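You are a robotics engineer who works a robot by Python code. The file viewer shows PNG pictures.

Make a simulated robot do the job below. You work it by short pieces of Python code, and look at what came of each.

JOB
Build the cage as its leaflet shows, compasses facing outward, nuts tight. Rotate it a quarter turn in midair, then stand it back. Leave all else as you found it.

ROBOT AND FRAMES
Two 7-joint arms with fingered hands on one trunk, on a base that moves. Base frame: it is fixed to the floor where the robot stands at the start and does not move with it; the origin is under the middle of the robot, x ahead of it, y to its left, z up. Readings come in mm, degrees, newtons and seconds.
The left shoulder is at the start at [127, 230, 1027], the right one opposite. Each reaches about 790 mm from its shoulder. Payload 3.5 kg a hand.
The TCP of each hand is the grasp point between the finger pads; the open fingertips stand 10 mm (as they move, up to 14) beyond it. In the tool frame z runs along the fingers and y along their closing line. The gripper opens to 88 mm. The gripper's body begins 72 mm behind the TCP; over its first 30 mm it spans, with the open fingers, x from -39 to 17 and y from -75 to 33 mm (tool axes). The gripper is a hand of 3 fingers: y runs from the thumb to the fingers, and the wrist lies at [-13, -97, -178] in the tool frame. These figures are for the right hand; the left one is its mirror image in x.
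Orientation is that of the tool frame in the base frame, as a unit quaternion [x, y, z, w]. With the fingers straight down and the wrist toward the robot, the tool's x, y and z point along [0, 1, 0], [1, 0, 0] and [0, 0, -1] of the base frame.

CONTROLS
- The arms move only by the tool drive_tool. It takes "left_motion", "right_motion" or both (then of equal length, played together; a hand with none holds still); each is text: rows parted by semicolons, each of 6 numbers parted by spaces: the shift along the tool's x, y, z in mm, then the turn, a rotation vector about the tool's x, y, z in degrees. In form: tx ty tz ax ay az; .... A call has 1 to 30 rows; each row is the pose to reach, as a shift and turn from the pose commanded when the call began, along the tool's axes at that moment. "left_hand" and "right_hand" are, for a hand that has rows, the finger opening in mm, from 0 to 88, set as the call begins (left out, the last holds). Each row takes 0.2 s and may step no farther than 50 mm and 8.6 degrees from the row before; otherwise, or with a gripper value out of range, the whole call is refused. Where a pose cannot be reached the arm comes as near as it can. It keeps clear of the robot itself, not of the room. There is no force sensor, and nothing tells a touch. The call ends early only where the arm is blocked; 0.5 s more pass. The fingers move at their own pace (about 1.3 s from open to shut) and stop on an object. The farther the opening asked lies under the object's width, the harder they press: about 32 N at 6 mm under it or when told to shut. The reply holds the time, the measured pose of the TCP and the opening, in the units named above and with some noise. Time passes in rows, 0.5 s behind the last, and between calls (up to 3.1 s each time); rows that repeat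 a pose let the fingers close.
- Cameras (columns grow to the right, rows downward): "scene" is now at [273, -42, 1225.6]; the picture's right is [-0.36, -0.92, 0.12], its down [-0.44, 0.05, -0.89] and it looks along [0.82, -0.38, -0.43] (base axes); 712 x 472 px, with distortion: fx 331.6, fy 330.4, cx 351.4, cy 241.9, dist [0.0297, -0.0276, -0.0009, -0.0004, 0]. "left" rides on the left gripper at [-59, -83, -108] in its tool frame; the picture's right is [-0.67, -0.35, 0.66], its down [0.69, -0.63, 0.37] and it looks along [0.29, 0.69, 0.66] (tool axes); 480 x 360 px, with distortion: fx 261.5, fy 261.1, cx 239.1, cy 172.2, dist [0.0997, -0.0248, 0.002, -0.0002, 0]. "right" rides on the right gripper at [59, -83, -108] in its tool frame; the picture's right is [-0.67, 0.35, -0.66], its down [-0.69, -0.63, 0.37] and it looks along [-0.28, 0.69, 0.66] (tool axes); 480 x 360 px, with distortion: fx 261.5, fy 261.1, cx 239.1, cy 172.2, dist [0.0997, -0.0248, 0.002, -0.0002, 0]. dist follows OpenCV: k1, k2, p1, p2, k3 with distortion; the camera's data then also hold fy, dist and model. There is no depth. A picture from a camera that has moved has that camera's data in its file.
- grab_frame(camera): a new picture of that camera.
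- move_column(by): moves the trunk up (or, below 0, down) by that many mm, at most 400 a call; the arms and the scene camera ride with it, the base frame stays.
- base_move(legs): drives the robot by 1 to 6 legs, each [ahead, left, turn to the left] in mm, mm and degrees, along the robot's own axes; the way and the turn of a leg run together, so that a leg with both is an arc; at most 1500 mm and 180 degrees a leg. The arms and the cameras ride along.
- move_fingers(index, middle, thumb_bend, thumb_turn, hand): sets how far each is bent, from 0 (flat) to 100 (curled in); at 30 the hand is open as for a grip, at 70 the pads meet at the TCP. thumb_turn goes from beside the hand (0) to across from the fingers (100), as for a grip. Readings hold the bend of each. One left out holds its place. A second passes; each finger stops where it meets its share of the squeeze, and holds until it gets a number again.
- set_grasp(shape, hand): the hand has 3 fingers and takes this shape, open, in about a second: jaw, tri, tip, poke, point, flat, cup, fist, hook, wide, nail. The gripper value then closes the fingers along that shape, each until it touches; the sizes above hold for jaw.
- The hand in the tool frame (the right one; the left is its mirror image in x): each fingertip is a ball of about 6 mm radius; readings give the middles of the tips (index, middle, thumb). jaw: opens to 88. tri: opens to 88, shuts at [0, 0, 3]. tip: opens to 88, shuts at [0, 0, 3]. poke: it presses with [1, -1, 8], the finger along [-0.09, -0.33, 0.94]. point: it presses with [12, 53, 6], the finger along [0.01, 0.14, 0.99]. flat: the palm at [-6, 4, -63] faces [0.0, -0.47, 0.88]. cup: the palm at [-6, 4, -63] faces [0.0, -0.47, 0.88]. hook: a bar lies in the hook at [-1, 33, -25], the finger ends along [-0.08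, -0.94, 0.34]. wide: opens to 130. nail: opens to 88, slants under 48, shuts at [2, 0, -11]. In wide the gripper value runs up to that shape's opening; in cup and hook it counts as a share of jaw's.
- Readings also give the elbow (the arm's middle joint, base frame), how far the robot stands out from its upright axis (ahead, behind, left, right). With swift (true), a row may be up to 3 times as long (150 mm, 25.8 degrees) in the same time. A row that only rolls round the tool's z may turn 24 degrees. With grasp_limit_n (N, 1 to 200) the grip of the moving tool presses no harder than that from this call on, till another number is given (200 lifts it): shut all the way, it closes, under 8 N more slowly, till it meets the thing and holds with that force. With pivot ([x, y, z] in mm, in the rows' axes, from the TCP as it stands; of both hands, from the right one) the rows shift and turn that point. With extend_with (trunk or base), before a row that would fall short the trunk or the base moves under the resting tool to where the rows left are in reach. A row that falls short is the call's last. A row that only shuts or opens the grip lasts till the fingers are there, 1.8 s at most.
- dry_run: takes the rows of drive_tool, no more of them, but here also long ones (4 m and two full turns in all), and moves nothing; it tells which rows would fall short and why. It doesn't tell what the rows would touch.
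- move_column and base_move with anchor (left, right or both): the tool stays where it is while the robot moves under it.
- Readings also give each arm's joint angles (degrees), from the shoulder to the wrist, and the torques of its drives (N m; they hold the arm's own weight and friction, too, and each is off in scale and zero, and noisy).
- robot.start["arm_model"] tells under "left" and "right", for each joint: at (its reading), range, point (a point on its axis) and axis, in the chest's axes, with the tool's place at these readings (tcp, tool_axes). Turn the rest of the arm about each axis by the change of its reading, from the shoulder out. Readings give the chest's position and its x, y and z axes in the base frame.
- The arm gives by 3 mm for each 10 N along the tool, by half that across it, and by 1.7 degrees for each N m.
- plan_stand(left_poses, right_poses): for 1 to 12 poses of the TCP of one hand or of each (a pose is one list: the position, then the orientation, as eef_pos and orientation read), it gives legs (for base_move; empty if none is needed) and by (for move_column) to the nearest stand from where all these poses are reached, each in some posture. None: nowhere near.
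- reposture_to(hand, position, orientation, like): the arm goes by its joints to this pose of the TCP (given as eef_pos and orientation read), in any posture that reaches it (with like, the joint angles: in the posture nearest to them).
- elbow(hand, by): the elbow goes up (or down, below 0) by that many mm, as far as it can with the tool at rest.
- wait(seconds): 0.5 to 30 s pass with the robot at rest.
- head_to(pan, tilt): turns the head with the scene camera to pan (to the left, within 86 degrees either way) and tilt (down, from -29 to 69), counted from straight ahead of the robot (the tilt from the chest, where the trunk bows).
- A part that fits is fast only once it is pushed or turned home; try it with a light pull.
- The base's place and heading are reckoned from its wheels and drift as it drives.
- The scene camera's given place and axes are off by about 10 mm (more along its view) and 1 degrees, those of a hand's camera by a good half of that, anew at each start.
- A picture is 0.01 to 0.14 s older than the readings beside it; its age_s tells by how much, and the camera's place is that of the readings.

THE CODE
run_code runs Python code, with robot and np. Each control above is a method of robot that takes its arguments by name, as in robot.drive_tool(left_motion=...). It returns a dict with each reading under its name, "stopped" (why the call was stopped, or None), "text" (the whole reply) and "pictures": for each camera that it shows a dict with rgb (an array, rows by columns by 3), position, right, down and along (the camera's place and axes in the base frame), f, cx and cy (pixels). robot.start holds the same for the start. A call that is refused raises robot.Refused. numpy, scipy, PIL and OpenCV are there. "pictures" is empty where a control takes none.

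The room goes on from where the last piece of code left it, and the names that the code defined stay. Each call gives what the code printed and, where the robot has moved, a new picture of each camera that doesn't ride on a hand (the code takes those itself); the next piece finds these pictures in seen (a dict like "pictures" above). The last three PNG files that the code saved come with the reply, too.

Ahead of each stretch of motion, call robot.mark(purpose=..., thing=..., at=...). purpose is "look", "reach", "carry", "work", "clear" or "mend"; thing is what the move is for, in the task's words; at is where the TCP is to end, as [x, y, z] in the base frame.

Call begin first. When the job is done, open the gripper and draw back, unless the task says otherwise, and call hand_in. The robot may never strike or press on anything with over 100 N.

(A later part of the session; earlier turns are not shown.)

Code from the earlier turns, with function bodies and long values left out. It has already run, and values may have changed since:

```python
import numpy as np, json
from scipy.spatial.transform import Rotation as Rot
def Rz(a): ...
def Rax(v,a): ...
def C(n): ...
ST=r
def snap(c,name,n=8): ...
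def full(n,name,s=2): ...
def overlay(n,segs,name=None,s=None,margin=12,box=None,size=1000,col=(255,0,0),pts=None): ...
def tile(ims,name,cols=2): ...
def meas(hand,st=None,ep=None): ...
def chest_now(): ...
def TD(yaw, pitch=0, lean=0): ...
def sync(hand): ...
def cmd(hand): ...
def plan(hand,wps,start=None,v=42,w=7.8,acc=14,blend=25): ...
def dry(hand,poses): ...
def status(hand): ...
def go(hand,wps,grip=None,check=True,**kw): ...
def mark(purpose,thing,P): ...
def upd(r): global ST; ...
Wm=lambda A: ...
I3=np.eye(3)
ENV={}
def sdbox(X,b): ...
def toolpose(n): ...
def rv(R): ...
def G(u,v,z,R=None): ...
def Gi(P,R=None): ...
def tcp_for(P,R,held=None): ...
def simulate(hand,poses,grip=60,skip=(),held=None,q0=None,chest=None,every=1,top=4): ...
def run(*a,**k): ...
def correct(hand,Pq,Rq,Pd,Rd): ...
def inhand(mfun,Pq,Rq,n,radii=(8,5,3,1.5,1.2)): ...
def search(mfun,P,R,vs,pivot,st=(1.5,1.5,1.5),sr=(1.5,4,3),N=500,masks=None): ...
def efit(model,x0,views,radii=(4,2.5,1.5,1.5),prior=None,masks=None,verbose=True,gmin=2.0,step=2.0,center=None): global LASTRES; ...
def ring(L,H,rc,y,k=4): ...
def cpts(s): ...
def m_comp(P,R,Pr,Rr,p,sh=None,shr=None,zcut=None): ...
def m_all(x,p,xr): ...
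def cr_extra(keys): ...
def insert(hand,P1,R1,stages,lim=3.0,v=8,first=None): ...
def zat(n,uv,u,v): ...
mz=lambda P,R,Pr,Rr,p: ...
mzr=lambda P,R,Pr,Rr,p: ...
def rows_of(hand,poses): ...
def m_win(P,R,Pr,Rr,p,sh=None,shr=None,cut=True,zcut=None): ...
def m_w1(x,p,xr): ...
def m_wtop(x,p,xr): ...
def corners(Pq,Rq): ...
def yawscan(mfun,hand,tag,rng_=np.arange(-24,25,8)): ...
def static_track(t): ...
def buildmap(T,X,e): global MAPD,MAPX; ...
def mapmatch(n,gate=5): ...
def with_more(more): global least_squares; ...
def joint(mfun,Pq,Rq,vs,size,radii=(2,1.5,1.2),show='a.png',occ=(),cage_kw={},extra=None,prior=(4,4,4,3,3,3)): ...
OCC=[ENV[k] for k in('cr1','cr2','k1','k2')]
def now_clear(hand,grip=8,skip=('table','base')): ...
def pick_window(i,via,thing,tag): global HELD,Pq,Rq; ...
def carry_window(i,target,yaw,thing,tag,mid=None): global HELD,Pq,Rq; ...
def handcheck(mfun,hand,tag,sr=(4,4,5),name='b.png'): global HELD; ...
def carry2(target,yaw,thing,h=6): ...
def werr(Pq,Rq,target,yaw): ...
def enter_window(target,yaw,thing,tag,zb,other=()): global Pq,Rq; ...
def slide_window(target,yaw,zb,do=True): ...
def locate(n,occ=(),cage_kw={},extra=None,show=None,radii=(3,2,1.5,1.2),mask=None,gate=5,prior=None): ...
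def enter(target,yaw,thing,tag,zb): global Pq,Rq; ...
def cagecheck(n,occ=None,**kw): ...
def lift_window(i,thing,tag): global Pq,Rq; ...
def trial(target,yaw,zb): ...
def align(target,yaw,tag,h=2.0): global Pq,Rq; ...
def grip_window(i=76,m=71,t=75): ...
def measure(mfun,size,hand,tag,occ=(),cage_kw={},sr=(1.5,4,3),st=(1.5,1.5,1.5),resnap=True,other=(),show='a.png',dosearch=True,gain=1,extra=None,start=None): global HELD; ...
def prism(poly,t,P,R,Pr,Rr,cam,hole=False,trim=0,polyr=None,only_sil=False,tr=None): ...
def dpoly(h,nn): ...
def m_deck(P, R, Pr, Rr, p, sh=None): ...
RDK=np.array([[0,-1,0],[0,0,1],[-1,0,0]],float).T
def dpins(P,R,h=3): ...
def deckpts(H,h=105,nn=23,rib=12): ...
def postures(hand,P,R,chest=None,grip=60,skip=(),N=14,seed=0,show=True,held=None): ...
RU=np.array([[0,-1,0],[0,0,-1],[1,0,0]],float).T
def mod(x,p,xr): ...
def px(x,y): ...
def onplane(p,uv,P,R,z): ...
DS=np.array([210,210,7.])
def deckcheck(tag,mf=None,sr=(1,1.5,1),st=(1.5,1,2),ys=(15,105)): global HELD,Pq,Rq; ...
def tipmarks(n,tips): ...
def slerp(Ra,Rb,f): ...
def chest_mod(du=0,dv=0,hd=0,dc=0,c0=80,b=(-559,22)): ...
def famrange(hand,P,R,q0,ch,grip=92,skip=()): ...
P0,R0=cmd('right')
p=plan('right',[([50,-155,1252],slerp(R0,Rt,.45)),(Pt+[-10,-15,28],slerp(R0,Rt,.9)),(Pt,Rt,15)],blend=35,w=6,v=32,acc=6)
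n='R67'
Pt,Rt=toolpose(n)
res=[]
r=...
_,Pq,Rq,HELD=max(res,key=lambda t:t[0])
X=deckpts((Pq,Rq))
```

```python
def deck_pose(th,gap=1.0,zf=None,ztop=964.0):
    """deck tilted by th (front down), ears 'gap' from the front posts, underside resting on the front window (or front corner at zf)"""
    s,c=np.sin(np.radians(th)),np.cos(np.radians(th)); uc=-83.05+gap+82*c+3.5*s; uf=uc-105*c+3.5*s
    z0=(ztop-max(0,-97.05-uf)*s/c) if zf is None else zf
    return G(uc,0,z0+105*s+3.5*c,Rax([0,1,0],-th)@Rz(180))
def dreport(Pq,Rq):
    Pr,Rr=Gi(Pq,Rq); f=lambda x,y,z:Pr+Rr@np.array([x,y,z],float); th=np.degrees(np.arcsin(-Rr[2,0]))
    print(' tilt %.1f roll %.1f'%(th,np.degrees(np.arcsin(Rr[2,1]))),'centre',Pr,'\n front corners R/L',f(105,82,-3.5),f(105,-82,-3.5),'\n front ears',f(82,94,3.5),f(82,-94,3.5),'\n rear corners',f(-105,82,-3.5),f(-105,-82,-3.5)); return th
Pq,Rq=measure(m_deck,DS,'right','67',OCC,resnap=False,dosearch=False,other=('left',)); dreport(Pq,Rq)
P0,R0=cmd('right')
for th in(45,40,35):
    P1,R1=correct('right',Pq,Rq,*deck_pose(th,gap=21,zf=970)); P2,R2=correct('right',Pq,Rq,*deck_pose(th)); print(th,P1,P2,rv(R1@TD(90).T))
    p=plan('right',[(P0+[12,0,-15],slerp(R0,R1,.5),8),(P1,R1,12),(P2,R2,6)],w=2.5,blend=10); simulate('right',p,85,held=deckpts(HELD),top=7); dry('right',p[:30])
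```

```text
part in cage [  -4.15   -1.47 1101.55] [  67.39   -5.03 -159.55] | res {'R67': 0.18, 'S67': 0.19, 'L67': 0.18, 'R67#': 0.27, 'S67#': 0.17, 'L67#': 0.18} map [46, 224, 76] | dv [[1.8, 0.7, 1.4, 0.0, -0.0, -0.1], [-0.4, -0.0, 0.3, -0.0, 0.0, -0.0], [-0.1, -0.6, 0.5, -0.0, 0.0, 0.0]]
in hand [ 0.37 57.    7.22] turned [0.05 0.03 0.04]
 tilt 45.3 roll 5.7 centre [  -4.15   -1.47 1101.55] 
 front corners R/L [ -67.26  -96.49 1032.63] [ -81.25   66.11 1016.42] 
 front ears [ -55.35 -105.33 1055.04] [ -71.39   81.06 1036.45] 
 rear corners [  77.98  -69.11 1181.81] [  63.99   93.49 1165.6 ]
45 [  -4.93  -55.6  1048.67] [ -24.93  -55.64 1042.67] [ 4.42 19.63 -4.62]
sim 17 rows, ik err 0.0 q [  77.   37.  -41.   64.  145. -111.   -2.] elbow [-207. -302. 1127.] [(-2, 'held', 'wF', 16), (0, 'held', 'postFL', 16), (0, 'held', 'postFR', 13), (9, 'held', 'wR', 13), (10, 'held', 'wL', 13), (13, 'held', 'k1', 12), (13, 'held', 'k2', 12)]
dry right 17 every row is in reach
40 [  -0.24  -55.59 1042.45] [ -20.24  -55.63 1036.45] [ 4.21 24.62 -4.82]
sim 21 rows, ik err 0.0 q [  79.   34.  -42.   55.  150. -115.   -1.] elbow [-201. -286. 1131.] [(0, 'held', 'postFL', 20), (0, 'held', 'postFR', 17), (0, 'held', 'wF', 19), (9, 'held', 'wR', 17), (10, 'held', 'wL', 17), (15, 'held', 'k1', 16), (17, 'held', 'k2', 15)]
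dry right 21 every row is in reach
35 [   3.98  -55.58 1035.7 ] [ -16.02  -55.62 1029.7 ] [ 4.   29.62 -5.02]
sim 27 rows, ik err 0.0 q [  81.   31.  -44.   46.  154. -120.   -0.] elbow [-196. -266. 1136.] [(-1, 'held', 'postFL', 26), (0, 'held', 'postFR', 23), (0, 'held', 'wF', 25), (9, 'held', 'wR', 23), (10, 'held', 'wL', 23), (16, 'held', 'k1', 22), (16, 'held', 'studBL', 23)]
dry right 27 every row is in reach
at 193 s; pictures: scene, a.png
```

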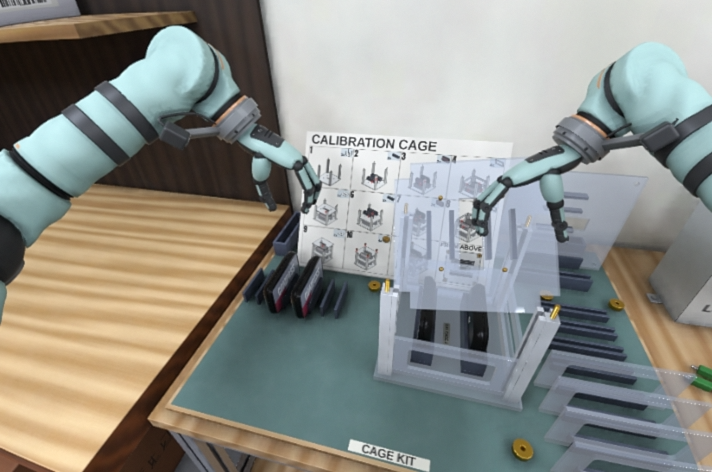

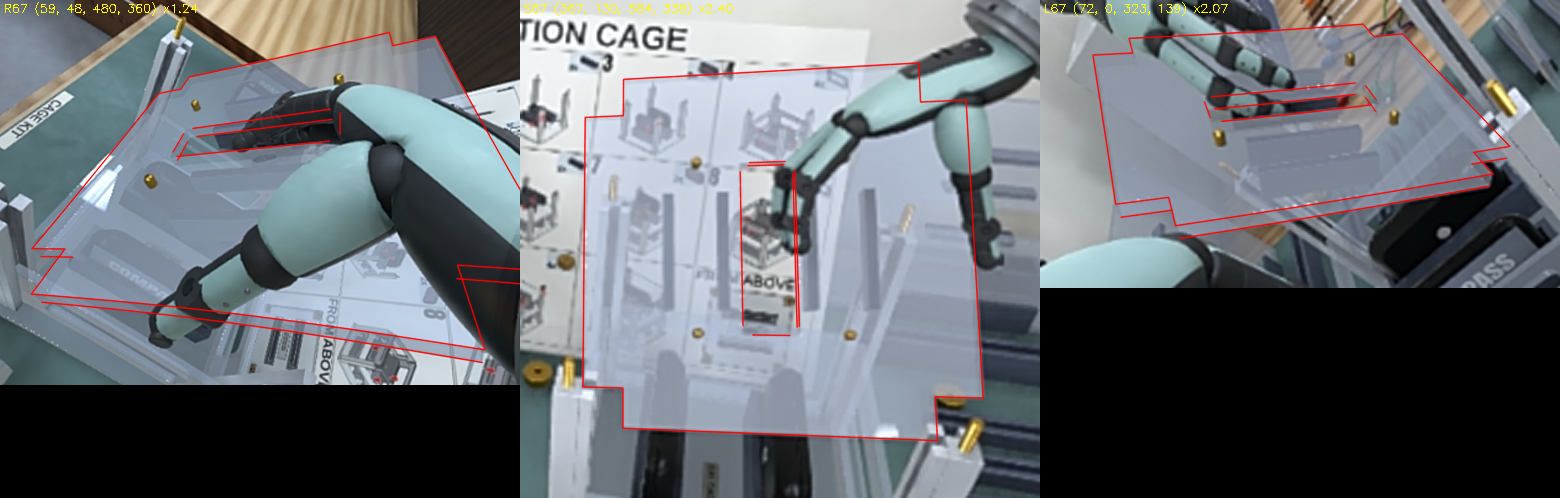

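```python
P0,R0=cmd('right'); P1,R1=correct('right',Pq,Rq,*deck_pose(38,gap=24,zf=971))
p=plan('right',[(P0+[12,0,-15],slerp(R0,R1,.6),10),(P1,R1,14)],w=3,blend=10,acc=4); simulate('right',p,85,held=deckpts(HELD),top=7); assert dry('right',p)
mark('mend','deck',P1); run(right=p); print(ST['right_fingertips'],ST['right_bend'])
Pq,Rq=measure(m_deck,DS,'right','68',OCC,other=('left',),sr=(2,4,2),st=(2,1.5,2)); dreport(Pq,Rq); print(rv(HELD[1]@(RU.T@RDK).T))
```

```text
sim 15 rows, ik err 0.0 q [  86.   28.  -44.   36.  153. -123.   -5.] elbow [-190. -244. 1155.] [(5, 'held', 'postFL', 13), (5, 'held', 'postFR', 13), (10, 'held', 'wR', 14), (11, 'held', 'wL', 14), (12, 'held', 'k1', 14), (12, 'held', 'k2', 14), (32, 'held', 'studFR', 0)]
dry right 15 every row is in reach
t=196.9 right at [   4.39  -56.16 1040.7 ] meas-cmd [-0.12 -0.58 -0.11] [-0.25  0.06 -0.07] grip 80.1 q [  84.   26.  -34.   38.  148. -127.    0.] elbow [-193. -248. 1148.]
[[8.3, 41.8, -0.1], [-10.8, 43.8, 3.4], [0.7, -52.8, 0.1]] [39.0, 35.0, 27.0, 97.0]
search [ 1.33  0.03 -0.04 -0.26 -0.44  0.17] 0.775
search [ 1.1  -0.41  0.75 -0.47 -0.38  0.2 ] 0.792
  cand [ 0.22 56.27  6.75] [ 0.27 -0.87  0.17] 601 0.22
  cand [ 0.22 56.27  6.77] [ 0.27 -0.87  0.17] 604 0.23
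  cand [ 0.22 56.27  6.77] [ 0.27 -0.87  0.17] 605 0.23
part in cage [   6.95   -1.01 1036.32] [  59.64   -1.12 -169.69] | res {'R68': 0.2, 'S68': 0.19, 'L68': 0.18, 'R68#': 0.21, 'S68#': 0.17, 'L68#': 0.17} map [23, 242, 77] | dv [[1.4, 0.4, 0.8, -0.1, -0.0, -0.0], [-0.1, -0.3, 0.1, -0.0, 0.0, -0.0], [-0.1, -0.0, 0.5, 0.0, 0.0, -0.0]]
in hand [ 0.23 56.31  6.96] turned [ 0.24 -0.9   0.14]
 tilt 38.7 roll 0.7 centre [   6.95   -1.01 1036.32] 
 front corners R/L [-72.94 -83.71 968.93] [-72.61  80.28 966.87] 
 front ears [-59.4  -95.48 988.93] [-59.02  92.5  986.57] 
 rear corners [  90.88  -82.38 1100.31] [  91.21   81.61 1098.25]
[  2.78 -65.4   -6.34]
at 197 s; pictures: scene, a.png
```

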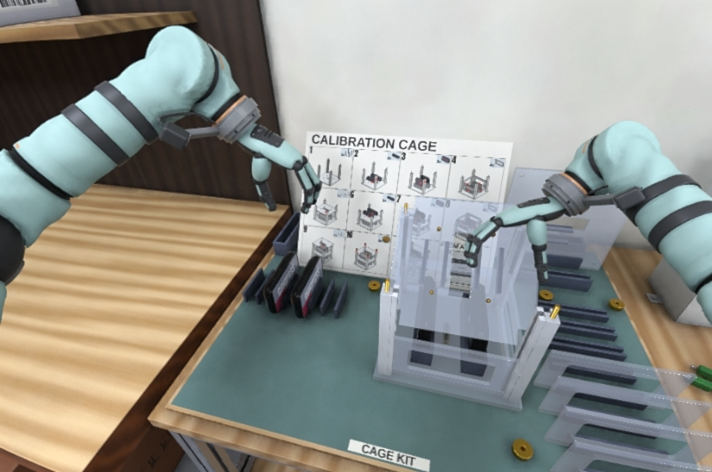

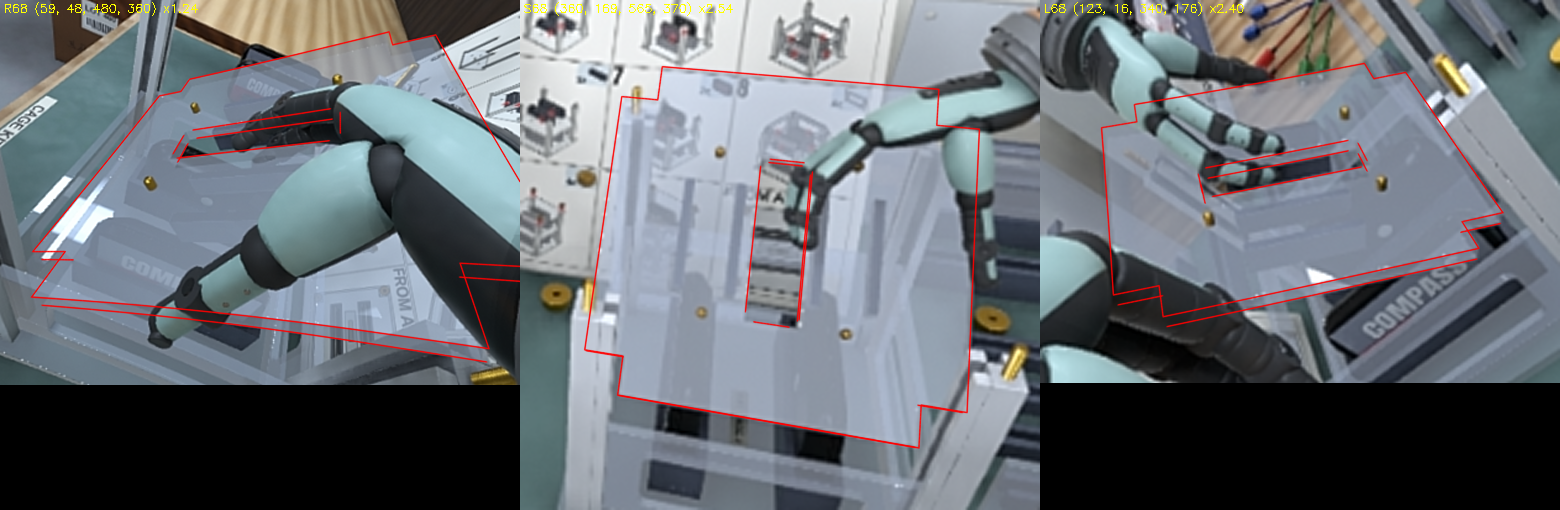

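```python
def dmove(th,gap,zf=None,n=None,tag=None,dv=0,v=5,w=2.5,ztop=964.0):
    global Pq,Rq
    Pd,Rd=deck_pose(th,gap=gap,zf=zf,ztop=ztop); P1,R1=correct('right',Pq,Rq,Pd+[0,dv,0],Rd)
    go('right',[(P1,R1)],w=w,v=v,check=False); print(ST['right_fingertips'],ST['right_bend'])
    Pq,Rq=measure(m_deck,DS,'right',tag,OCC,other=('left',),sr=(1.5,3,1.5),st=(1.5,1,1.5)); dreport(Pq,Rq); print(' in-hand',rv(HELD[1]@(RU.T@RDK).T))
dmove(38,19.5,969,tag='69')
```

```text
t=197.5 right at [   1.53  -55.62 1040.5 ] meas-cmd [ 0.61 -1.    0.28] [ 0.07  0.16 -0.15] grip 80.1 q [  83.   26.  -34.   39.  149. -127.    1.] elbow [-193. -244. 1139.]
[[8.3, 41.8, -0.1], [-10.8, 43.8, 3.4], [0.7, -52.8, 0.1]] [39.0, 35.0, 27.0, 97.0]
search [ 0.62  0.58 -0.96 -0.04  0.11 -0.12] 0.713
search [ 0.15 -0.11  0.27 -0.2   0.02  0.12] 0.763
  cand [ 0.26 56.07  6.59] [ 0.14 -0.04  0.09] 591 0.13
  cand [ 0.2  56.4   7.83] [ 0.05 -0.03 -0.07] 599 0.17
  cand [ 0.25 56.07  6.59] [ 0.14 -0.04  0.09] 591 0.17
part in cage [   3.79   -0.02 1037.31] [-58.43  -0.08 170.08] | res {'R69': 0.2, 'S69': 0.19, 'L69': 0.18, 'R69#': 0.24, 'S69#': 0.17, 'L69#': 0.18} map [21, 248, 73] | dv [[1.3, 1.2, 1.4, -0.2, -0.0, -0.1], [-0.1, -0.4, 0.1, -0.0, 0.0, -0.0], [-0.2, 0.0, 0.4, 0.1, 0.0, -0.0]]
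in hand [ 0.29 56.11  6.9 ] turned [ 0.07 -0.12  0.07]
 tilt 37.9 roll -0.1 centre [   3.79   -0.02 1037.31] 
 front corners R/L [-77.09 -81.71 969.88] [-76.7   82.29 970.17] 
 front ears [-63.27 -93.78 989.51] [-62.82  94.22 989.85] 
 rear corners [  88.57  -82.33 1098.93] [  88.97   81.67 1099.23]
 in-hand [  2.88 -65.52  -6.32]
at 197 s; pictures: scene, a.png
```

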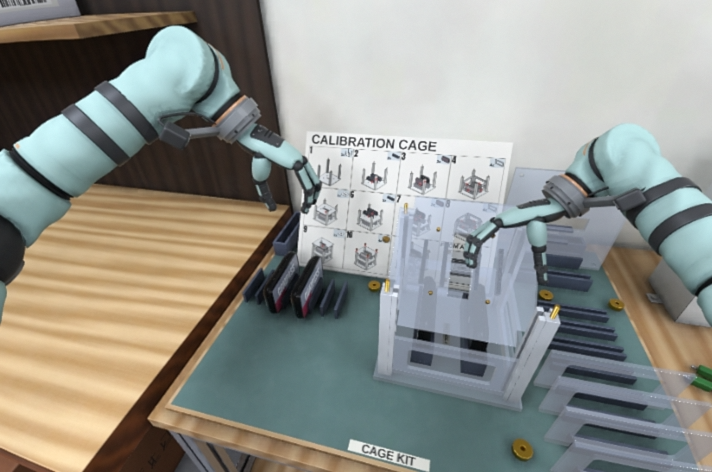

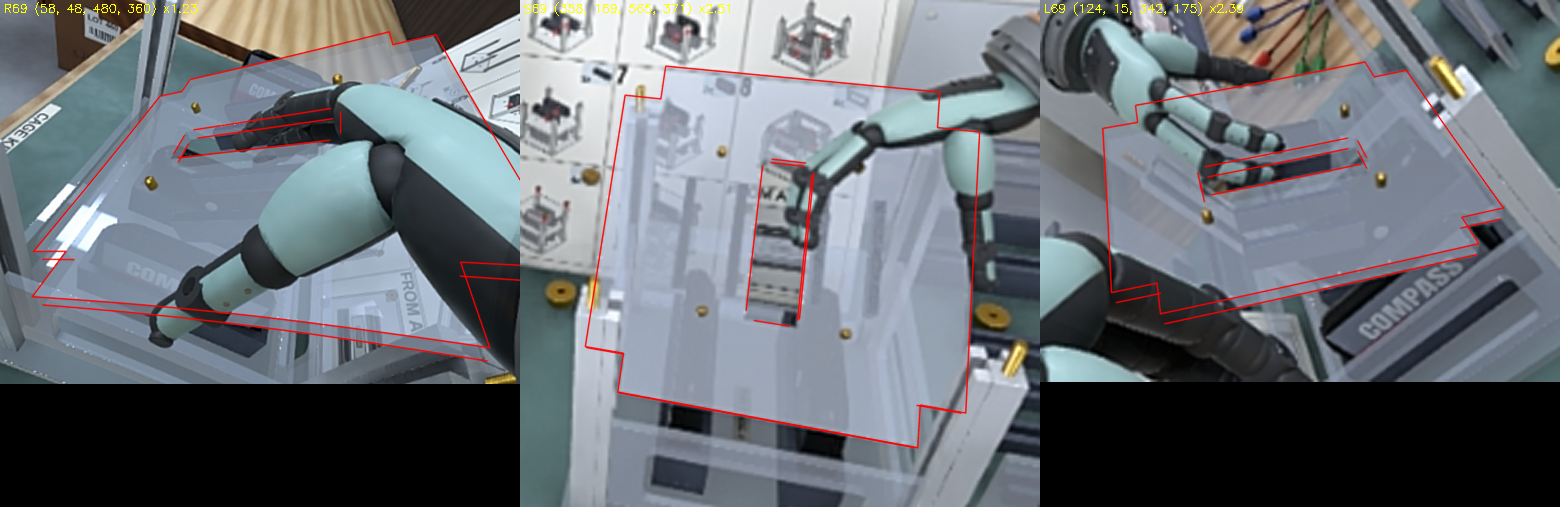

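```python
mark('carry','deck',cmd('right')[0]+[-18,0,-3])
dmove(38,2,966.5,tag='70',v=6)
```

```text
t=198.7 right at [ -17.35  -55.99 1036.5 ] meas-cmd [-0.34 -1.35 -0.4 ] [ 0.17  0.24 -0.29] grip 80.1 q [  78.   30.  -34.   51.  148. -124.    5.] elbow [-199. -273. 1120.]
[[8.3, 41.8, -0.1], [-10.8, 43.8, 3.4], [0.7, -52.8, 0.1]] [39.0, 35.0, 27.0, 97.0]
search [ 0.22  0.85 -1.74  0.2   0.07  0.14] 0.703
search [ 0.35  0.6  -1.31  0.04  0.25  0.38] 0.755
  cand [ 0.12 56.14  7.24] [ 0.1  -0.08 -0.06] 551 0.13
  cand [ 0.11 56.39  8.31] [-0.   -0.1  -0.19] 585 0.13
  cand [ 0.1  56.39  8.31] [-0.   -0.1  -0.19] 585 0.13
part in cage [ -14.45   -0.32 1032.37] [-58.55  -0.34 170.19] | res {'R70': 0.18, 'S70': 0.2, 'L70': 0.19, 'R70#': 0.3, 'S70#': 0.17, 'L70#': 0.18} map [14, 247, 71] | dv [[1.1, 0.2, -0.1, -0.1, -0.0, -0.2], [-0.1, 0.2, 0.2, 0.0, -0.0, -0.0], [-0.2, -0.4, 0.4, 0.0, 0.0, -0.0]]
in hand [-0.01 56.45  8.25] turned [ 0.02 -0.05 -0.18]
 tilt 38.0 roll -0.2 centre [ -14.45   -0.32 1032.37] 
 front corners R/L [-95.   -82.14 964.7 ] [-95.14  81.86 965.31] 
 front ears [-81.16 -94.2  984.33] [-81.33  93.8  985.03] 
 rear corners [  70.55  -82.48 1093.91] [  70.41   81.52 1094.52]
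 in-hand [  2.81 -65.57  -6.5 ]
at 199 s; pictures: scene, a.png
```

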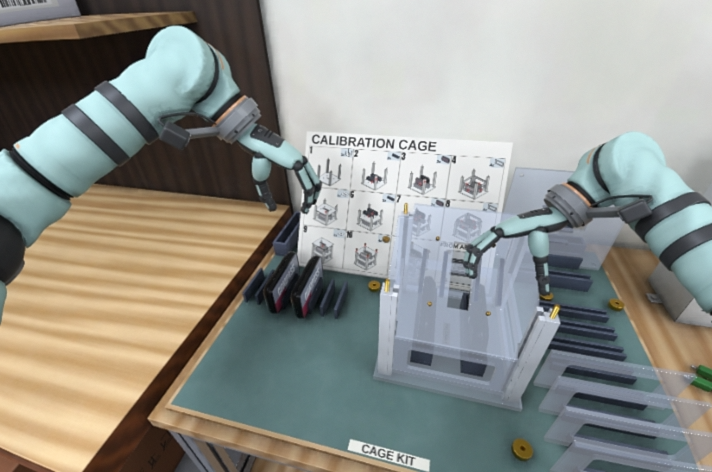

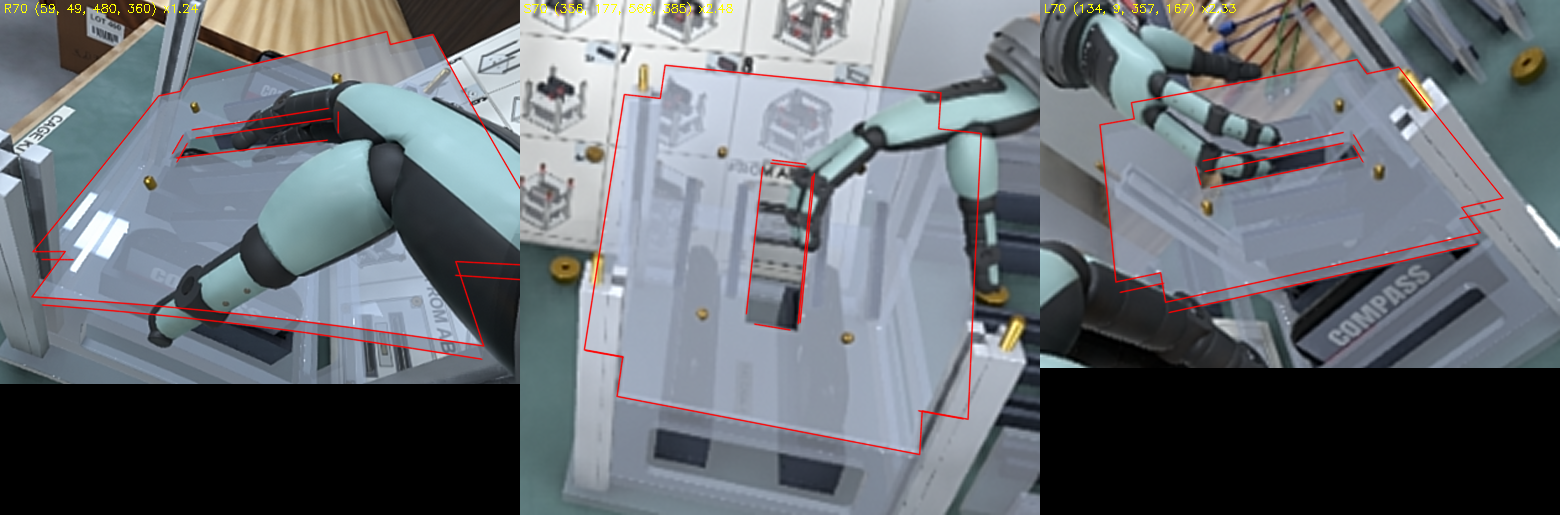

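```python
def hinge(th1,tag,gap=1.5,dpitch=0,dz=0,dv=0,v=5,do=True,meas_=True):
    global Pq,Rq,HELD
    Pr,Rr=Gi(Pq,Rq); th0=np.degrees(np.arcsin(-Rr[2,0])); c=np.array([-0.3,-5,0.9]); g=HELD[1].T@(c-HELD[0]); P0,R0=cmd('right')
    off=P0+R0@c-(Pq+Rq@g); N=max(int(np.ceil(abs(th0-th1)*1.85/v)),2); rows=[]
    for f in np.arange(1,N+1)/N:
        Pd,Rd=deck_pose(th0+(th1-th0)*f,gap=gap); R1=Rax([0,1,0],dpitch*f)@R0; rows.append((Pd+Rd@g+off-R1@c+np.array([0,dv,dz])*f,R1))
    simulate('right',rows,85,top=6)
    if not do: return rows
    run(right=rows); print(ST['right_fingertips'],ST['right_bend'])
    Pd,Rd=deck_pose(th1,gap=gap); Pt,Rt=meas('right'); HELD=(Rt.T@(Pd-Pt),Rt.T@Rd)
    Pq,Rq=measure(m_deck,DS,'right',tag,OCC,other=('left',),sr=(1.5,3,1.5),st=(2,2,2)); dreport(Pq,Rq); print(' in-hand',rv(HELD[1]@(RU.T@RDK).T))
for dp in(0,-5,-9): hinge(0,'',dpitch=dp,do=False)
hinge(30,'71')
```

```text
sim 15 rows, ik err 0.0 q [  78.   23.  -33.   34.  141. -122.  -10.] elbow [-196. -234. 1110.] [(0, 'thumb1', 'wR', 14), (2, 'neck', 'postBR', 14), (9, 'neck', 'studBR', 13), (16, 'mid1', 'k1', 14), (24, 'palm', 'postBR', 7), (32, 'mid1', 'k2', 14)]
sim 15 rows, ik err 0.0 q [  74.   25.  -32.   45.  136. -117.  -10.] elbow [-203. -254. 1095.] [(0, 'thumb1', 'wR', 14), (11, 'neck', 'postBR', 14), (17, 'mid1', 'k1', 14), (17, 'neck', 'studBR', 12), (28, 'palm', 'postBR', 7), (32, 'mid1', 'k2', 14)]
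sim 15 rows, ik err 0.0 q [  72.   27.  -31.   52.  132. -114.  -11.] elbow [-208. -266. 1086.] [(0, 'thumb1', 'wR', 14), (17, 'mid1', 'k1', 14), (18, 'neck', 'postBR', 14), (23, 'neck', 'studBR', 11), (30, 'palm', 'postBR', 8), (33, 'mid1', 'k2', 14)]
sim 3 rows, ik err 0.0 q [  79.   27.  -34.   45.  146. -124.    1.] elbow [-197. -257. 1121.] [(36, 'neck', 'studBR', 2), (40, 'palm', 'postBR', 2), (46, 'thumb1', 'wR', 2), (54, 'thumb1', 'postFR', 0), (55, 'mid1', 'k1', 2), (62, 'mid1', 'k2', 2)]
t=199.8 right at [ -12.07  -54.81 1025.1 ] meas-cmd [-1.1  -0.52  0.99] [-0.24  0.28 -0.07] grip 80.3 q [  79.   28.  -34.   47.  147. -124.    2.] elbow [-201. -263. 1121.]
[[8.3, 41.8, -0.1], [-10.8, 43.8, 3.4], [0.7, -52.8, 0.1]] [39.0, 35.0, 27.0, 97.0]
search [-1.34  0.3   0.5   1.12 -0.    0.54] 0.715
search [-0.82 -0.17  1.45  0.69  0.43  0.95] 0.732
  cand [-0.7 55.8  8.5] [-0.06 -1.84  0.95] 414 0.2
  cand [ 1.41 56.36  7.56] [-0.52 -0.26 -0.88] 573 0.15
  cand [ 1.42 56.35  7.55] [-0.52 -0.27 -0.88] 571 0.14
part in cage [  -9.15    0.4  1021.24] [  47.13    1.33 -173.49] | res {'R71': 0.18, 'S71': 0.29, 'L71': 0.19, 'R71#': 0.26, 'S71#': 0.17, 'L71#': 0.18} map [10, 238, 75] | dv [[2.0, 1.2, 0.3, -0.0, -0.0, -0.1], [-0.0, 0.1, 0.2, 0.0, -0.0, -0.0], [-0.2, -0.2, 0.6, 0.0, 0.0, -0.0]]
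in hand [ 1.38 56.36  7.55] turned [-0.51 -0.25 -0.86]
 tilt 30.4 roll -0.8 centre [  -9.15    0.4  1021.24] 
 front corners R/L [-97.33 -81.51 964.01] [-98.57  82.47 966.19] 
 front ears [-80.94 -93.63 981.52] [-82.36  94.35 984.03] 
 rear corners [  83.81  -81.56 1070.26] [  82.57   82.42 1072.44]
 in-hand [  2.27 -57.84  -6.51]
at 200 s; pictures: scene, a.png
```

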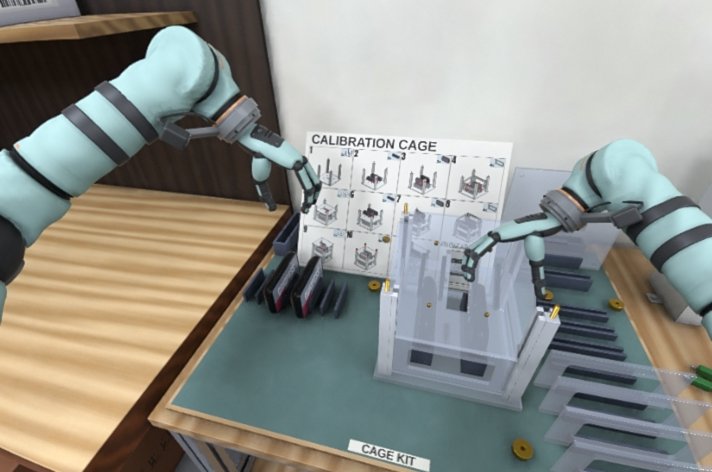

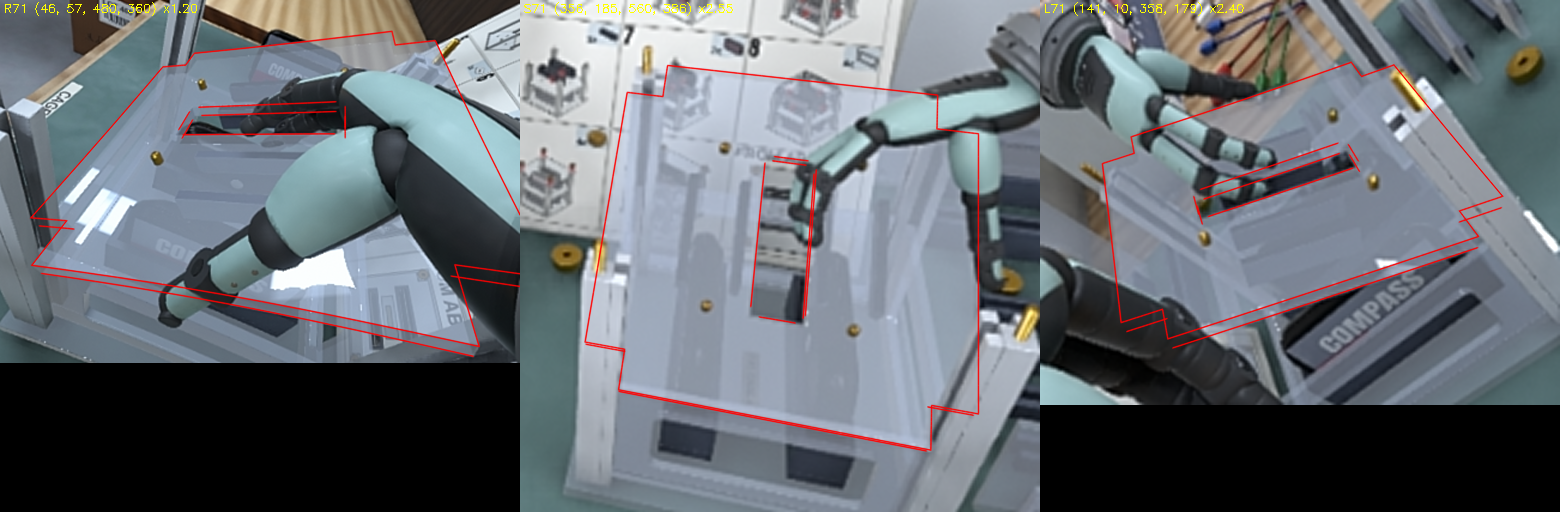

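```python
hinge(20,'72',dpitch=-1,dv=-0.2)
```

```text
sim 4 rows, ik err 0.0 q [  78.   26.  -33.   43.  143. -123.   -3.] elbow [-197. -251. 1115.] [(23, 'neck', 'studBR', 3), (28, 'palm', 'postBR', 3), (29, 'thumb1', 'wR', 3), (38, 'mid1', 'k1', 3), (49, 'mid1', 'k2', 3), (59, 'thumb1', 'postFR', 0)]
t=200.8 right at [  -4.8   -56.38 1007.1 ] meas-cmd [ 0.3  -1.54  1.23] [-0.08  0.2   0.07] grip 81.1 q [  78.   27.  -34.   45.  144. -123.   -2.] elbow [-201. -256. 1114.]
[[8.3, 41.8, -0.1], [-10.6, 45.4, 3.1], [1.6, -54.0, -0.4]] [39.0, 35.0, 27.0, 96.0]
search [-0.26  0.45  0.65  1.44  0.24  0.31] 0.708
search [-0.61 -2.11  0.83  1.82  0.02  0.44] 0.769
  cand [-0.75 59.32  8.09] [ 0.21  1.97 -0.35] 371 0.2
  cand [ 1.64 59.15  7.04] [-1.29  0.36 -1.01] 451 0.14
  cand [ 1.87 56.5   6.37] [-1.61  0.12 -1.16] 579 0.14
part in cage [  -3.99   -0.29 1004.77] [-31.25  -2.71 177.23] | res {'R72': 0.16, 'S72': 0.2, 'L72': 0.2, 'R72#': 0.3, 'S72#': 0.17, 'L72#': 0.17} map [9, 257, 73] | dv [[1.4, 0.5, 1.5, -0.1, 0.0, -0.0], [-0.1, -0.0, 0.2, -0.0, 0.0, -0.0], [-0.1, -0.2, 0.4, 0.0, 0.0, 0.0]]
in hand [ 1.8  56.52  6.41] turned [-1.6   0.16 -1.17]
 tilt 20.0 roll -1.7 centre [  -3.99   -0.29 1004.77] 
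 front corners R/L [-101.06  -81.57  963.15] [-101.87   82.36  968.01] 
 front ears [-81.79 -93.9  977.23] [-82.7   94.02 982.81] 
 rear corners [  96.27  -82.74 1034.96] [  95.47   81.19 1039.82]
 in-hand [  1.83 -46.43  -5.87]
at 201 s; pictures: scene, a.png
```

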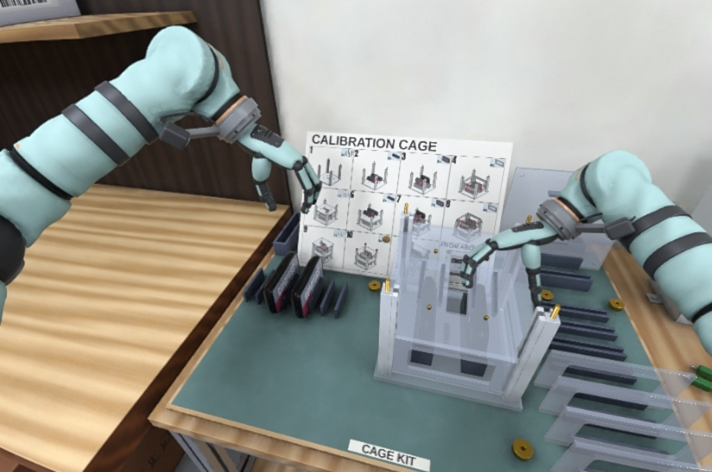

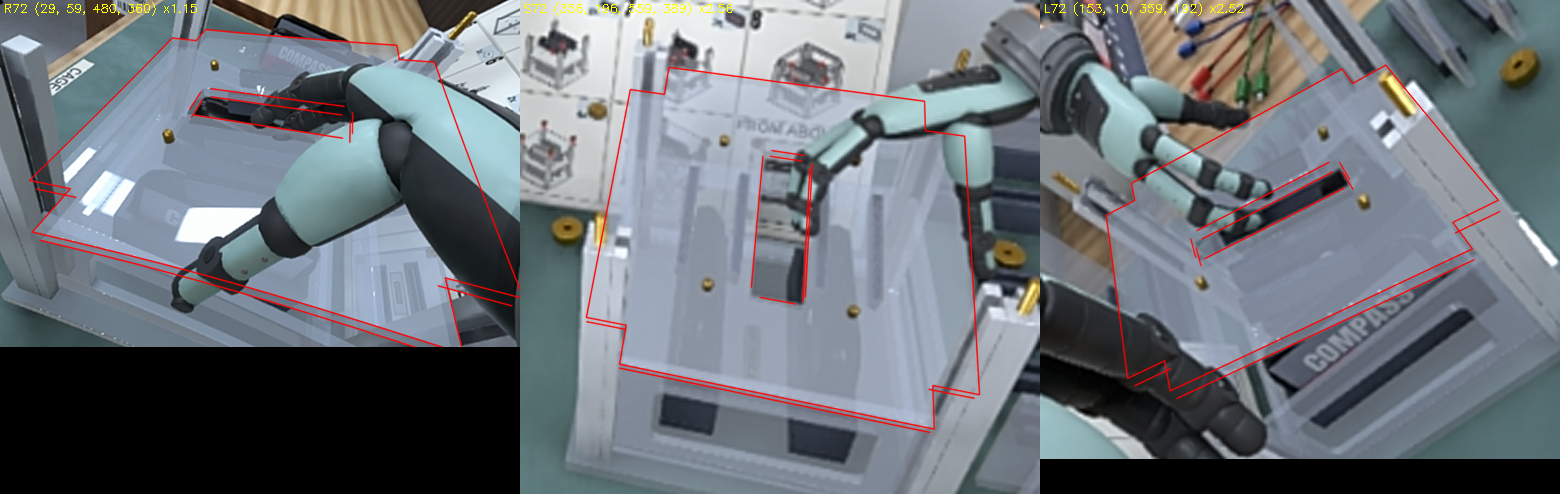

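```python
def hinge(th1,tag,gap=1.2,dpitch=0,dz=0,dv=0,v=5,do=True):
    global Pq,Rq,HELD
    Pr,Rr=Gi(Pq,Rq); th0=np.degrees(np.arcsin(-Rr[2,0])); T=np.array(ST['right_fingertips']); a=T[1]+[0,-4,-2]; b=T[2]+[0,5,-2]; c=(a+b)/2; ln=(a-b)/np.linalg.norm(a-b)
    g=HELD[1].T@(c-HELD[0]); d=HELD[1].T@ln; P0,R0=cmd('right'); off=P0+R0@c-(Pq+Rq@g); l0=Rq@d
    N=max(int(np.ceil(abs(th0-th1)*1.85/v)),2); rows=[]; e0=Rot.from_matrix(Rq@deck_pose(th0,gap=gap)[1].T).as_rotvec()
    for f in np.arange(1,N+1)/N:
        Pd,Rd=deck_pose(th0+(th1-th0)*f,gap=gap); Rd=Rot.from_rotvec(e0*(1-min(1.5*f,1))).as_matrix()@Rd
        Rp=Rax([0,1,0],dpitch*f); x=np.cross(Rp@l0,Rd@d); R1=Rot.from_rotvec(x).as_matrix()@Rp@R0
        rows.append((Pd+Rd@g+off-R1@c+np.array([0,dv,dz])*f,R1))
    simulate('right',rows,92,top=6); print(rv(rows[-1][1]@R0.T),rows[-1][0])
    if not do: return rows
    run(right=rows); print(ST['right_fingertips'],ST['right_bend'])
    Pd,Rd=deck_pose(th1,gap=gap); Pt,Rt=meas('right'); HELD=(Rt.T@(Pd-Pt),Rt.T@Rd)
    Pq,Rq=measure(m_deck,DS,'right',tag,OCC,other=('left',),sr=(1.5,3,1.5),st=(2,2,2)); dreport(Pq,Rq); print(' in-hand',rv(HELD[1]@(RU.T@RDK).T))
hinge(0,'',dpitch=-4,do=False)
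hinge(9,'73',dpitch=-2)
```

```text
sim 8 rows, ik err 0.0 q [  78.   23.  -36.   40.  136. -121.   -8.] elbow [-197. -237. 1109.] [(4, 'neck', 'postBR', 7), (5, 'thumb1', 'wR', 7), (8, 'neck', 'studBR', 7), (18, 'mid1', 'k1', 6), (24, 'mid0', 'k2', 7), (27, 'mid1', 'k2', 6)]
[-5.99 -2.73  2.05] [ -0.95 -54.52 968.77]
sim 5 rows, ik err 0.0 q [  79.   24.  -35.   40.  139. -122.   -6.] elbow [-196. -241. 1114.] [(11, 'neck', 'studBR', 4), (13, 'neck', 'postBR', 4), (13, 'thumb1', 'wR', 4), (23, 'mid1', 'k1', 4), (32, 'mid1', 'k2', 4), (55, 'thumb1', 'win4', 4)]
[-4.1  -1.15  0.79] [ -1.48 -54.47 984.86]
t=202.2 right at [ -2.38 -55.46 986.3 ] meas-cmd [-0.9  -0.99  1.44] [ 0.31 -0.07 -0.29] grip 76.3 q [  78.   25.  -35.   42.  139. -122.   -5.] elbow [-196. -245. 1112.]
[[8.3, 41.8, -0.1], [-9.8, 41.5, 1.4], [0.3, -49.1, 2.1]] [39.0, 38.0, 33.0, 97.0]
search [-1.61 -1.2  -1.1  -1.49 -1.96  0.22] 0.492
search [ 1.09 -2.46 -1.86 -0.77  2.84  0.76] 0.477
  cand [ 0.81 57.33  1.74] [ 1.05  1.65 -0.29] 289 0.25
  cand [ 3.04 56.09  6.62] [ 0.97 -3.16  0.17] 351 0.31
  cand [-0.56 54.64  3.7 ] [ 2.    2.97 -0.11] 381 0.23
part in cage [  1.92  -1.98 981.32] [   8.8    -2.66 -178.53] | res {'R73': 0.2, 'S73': 0.47, 'L73': 0.32, 'R73#': 0.21, 'S73#': 0.17, 'L73#': 0.18} map [18, 257, 75] | dv [[1.8, 0.7, 1.8, -0.0, -0.1, -0.2], [-0.1, -0.1, 0.2, -0.0, -0.0, -0.0], [-0.1, 0.0, 0.7, -0.0, -0.0, -0.1]]
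in hand [-0.61 54.65  4.08] turned [ 2.18  3.03 -0.09]
 tilt 5.6 roll 1.8 centre [  1.92  -1.98 981.32] 
 front corners R/L [-100.57  -86.43  970.06] [-103.84   77.46  965.02] 
 front ears [-78.14 -97.69 979.65] [-81.89  90.18 973.86] 
 rear corners [108.36 -81.62 990.65] [105.09  82.27 985.61]
 in-hand [  2.49 -30.82  -5.77]
at 202 s; pictures: scene, a.png
```

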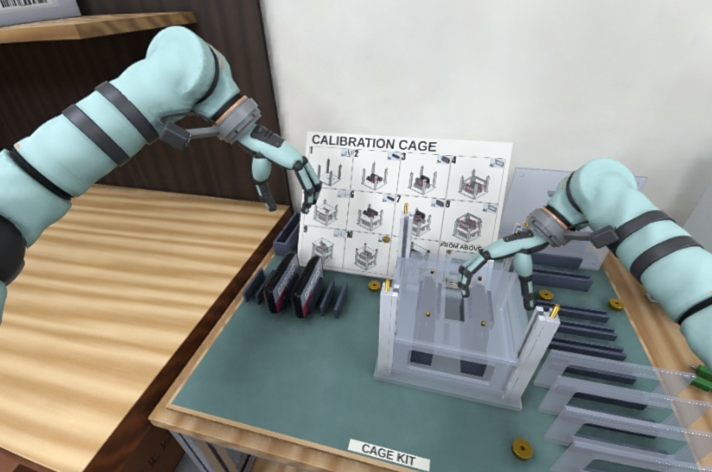

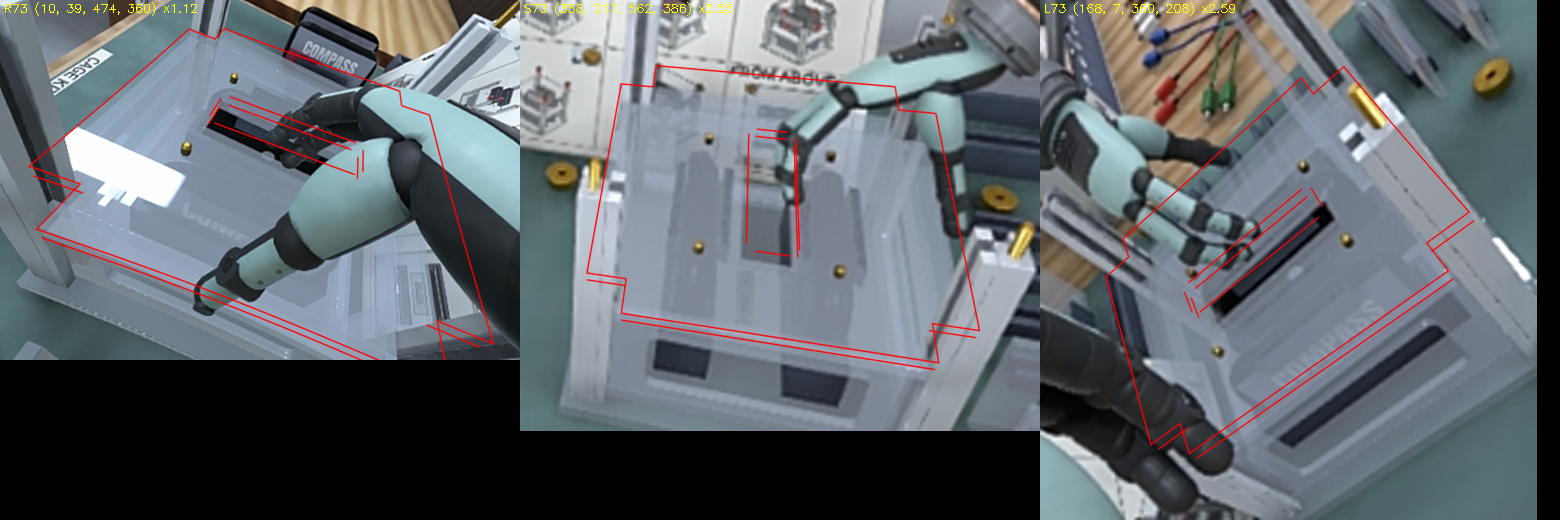

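```python
vs=['R73','S73','L73']; Pa,Ra=G(0,0,967.6,Rz(180))
Pa,Ra=search(m_deck,Pa,Ra,vs,Pa,st=(1,1,2),sr=(1,1,.5),N=400)
Pq,Rq=joint(m_deck,Pa,Ra,vs,DS,occ=OCC,show=None); dreport(Pq,Rq)
tile([overlay(v,m_deck(Pq,Rq,Pq,Rq,C(v)),size=800,margin=20,pts=dpins(Pq,Rq,10)) for v in vs],'a.png',2)
```

```text
search [-0.01 -0.53  0.58  0.15 -0.19  0.12] 0.696
part in cage [  0.51  -0.82 968.42] [  0.04   0.04 179.93] | res {'R73': 0.17, 'S73': 0.19, 'L73': 0.17, 'R73#': 0.2, 'S73#': 0.17, 'L73#': 0.17} map [18, 257, 75] | dv [[1.7, 0.6, 1.8, -0.1, -0.1, -0.2], [-0.2, -0.1, 0.2, -0.0, 0.0, -0.0], [-0.1, -0.0, 0.8, -0.0, -0.0, -0.1]]
 tilt -0.0 roll 0.0 centre [  0.51  -0.82 968.42] 
 front corners R/L [-104.59  -82.7   965.01] [-104.39   81.3   964.93] 
 front ears [-81.6  -94.72 972.  ] [-81.38  93.28 971.91] 
 rear corners [105.41 -82.94 964.92] [105.61  81.06 964.84]
at 202 s; pictures: a.png
```

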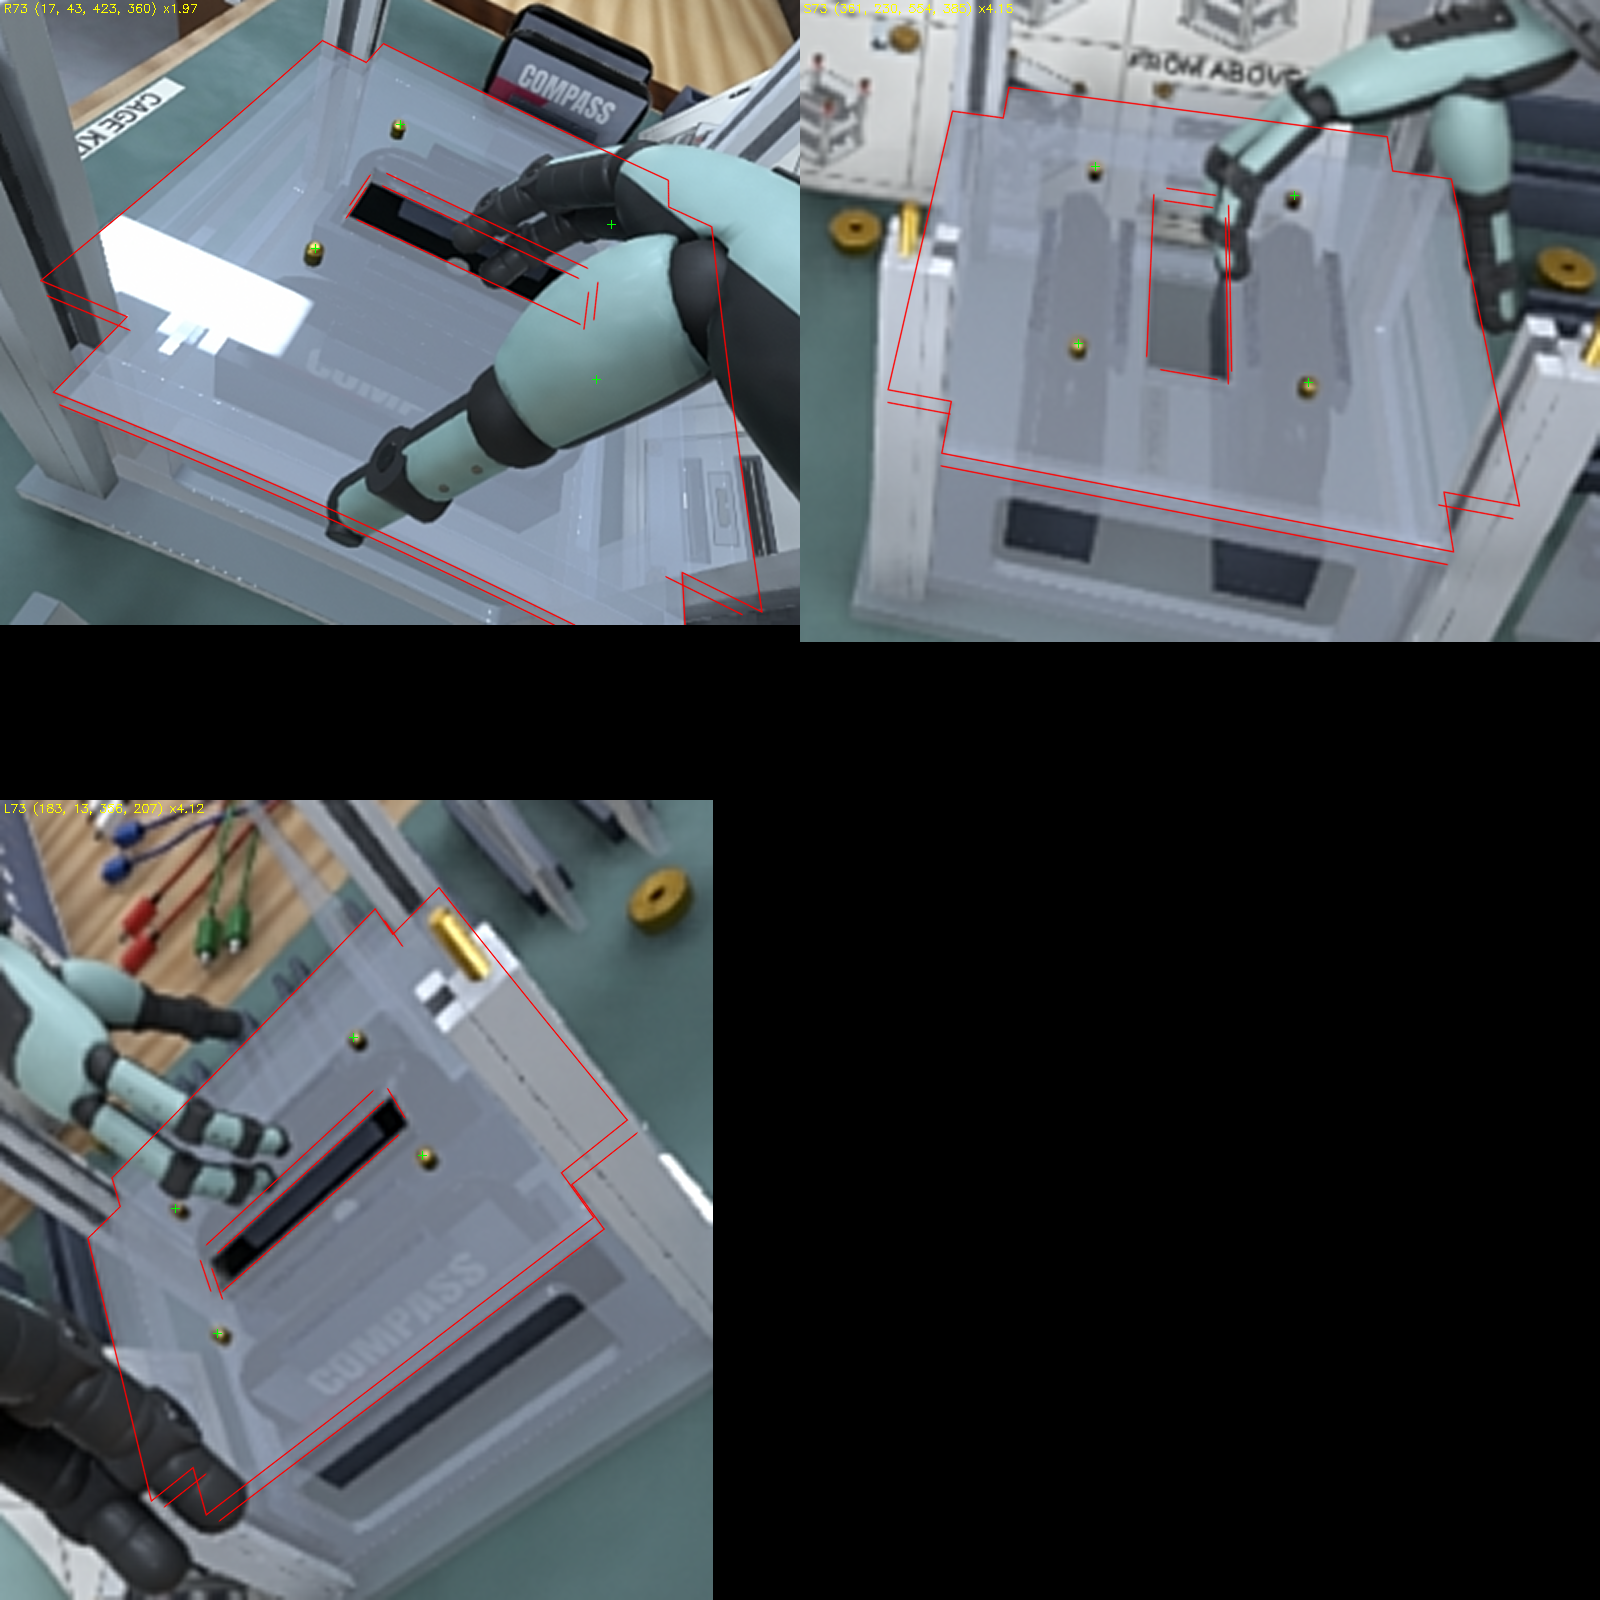

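```python
cagecheck('S73'); DK=Gi(Pq)[:2]; print(DK)
ENV['deck']=(*G(DK[0],DK[1],968.4,I3),np.array([210,210,7.]))
a=overlay('S73',[],size=900,box=(200,120,380,330)); b=overlay('S0',[],size=900,box=(0,0,712,472)); c=overlay('S1',[],size=900,box=(0,0,712,472)); d=overlay('S2',[],size=900,box=(0,0,712,472))
tile([a,b,c,d],'a.png',2)
```

```text
cage moved by [-0.05 -0.06  0.02  0.01] {'S73': (1068, 0.17)}
[ 0.51 -0.82]
at 202 s; pictures: a.png
```

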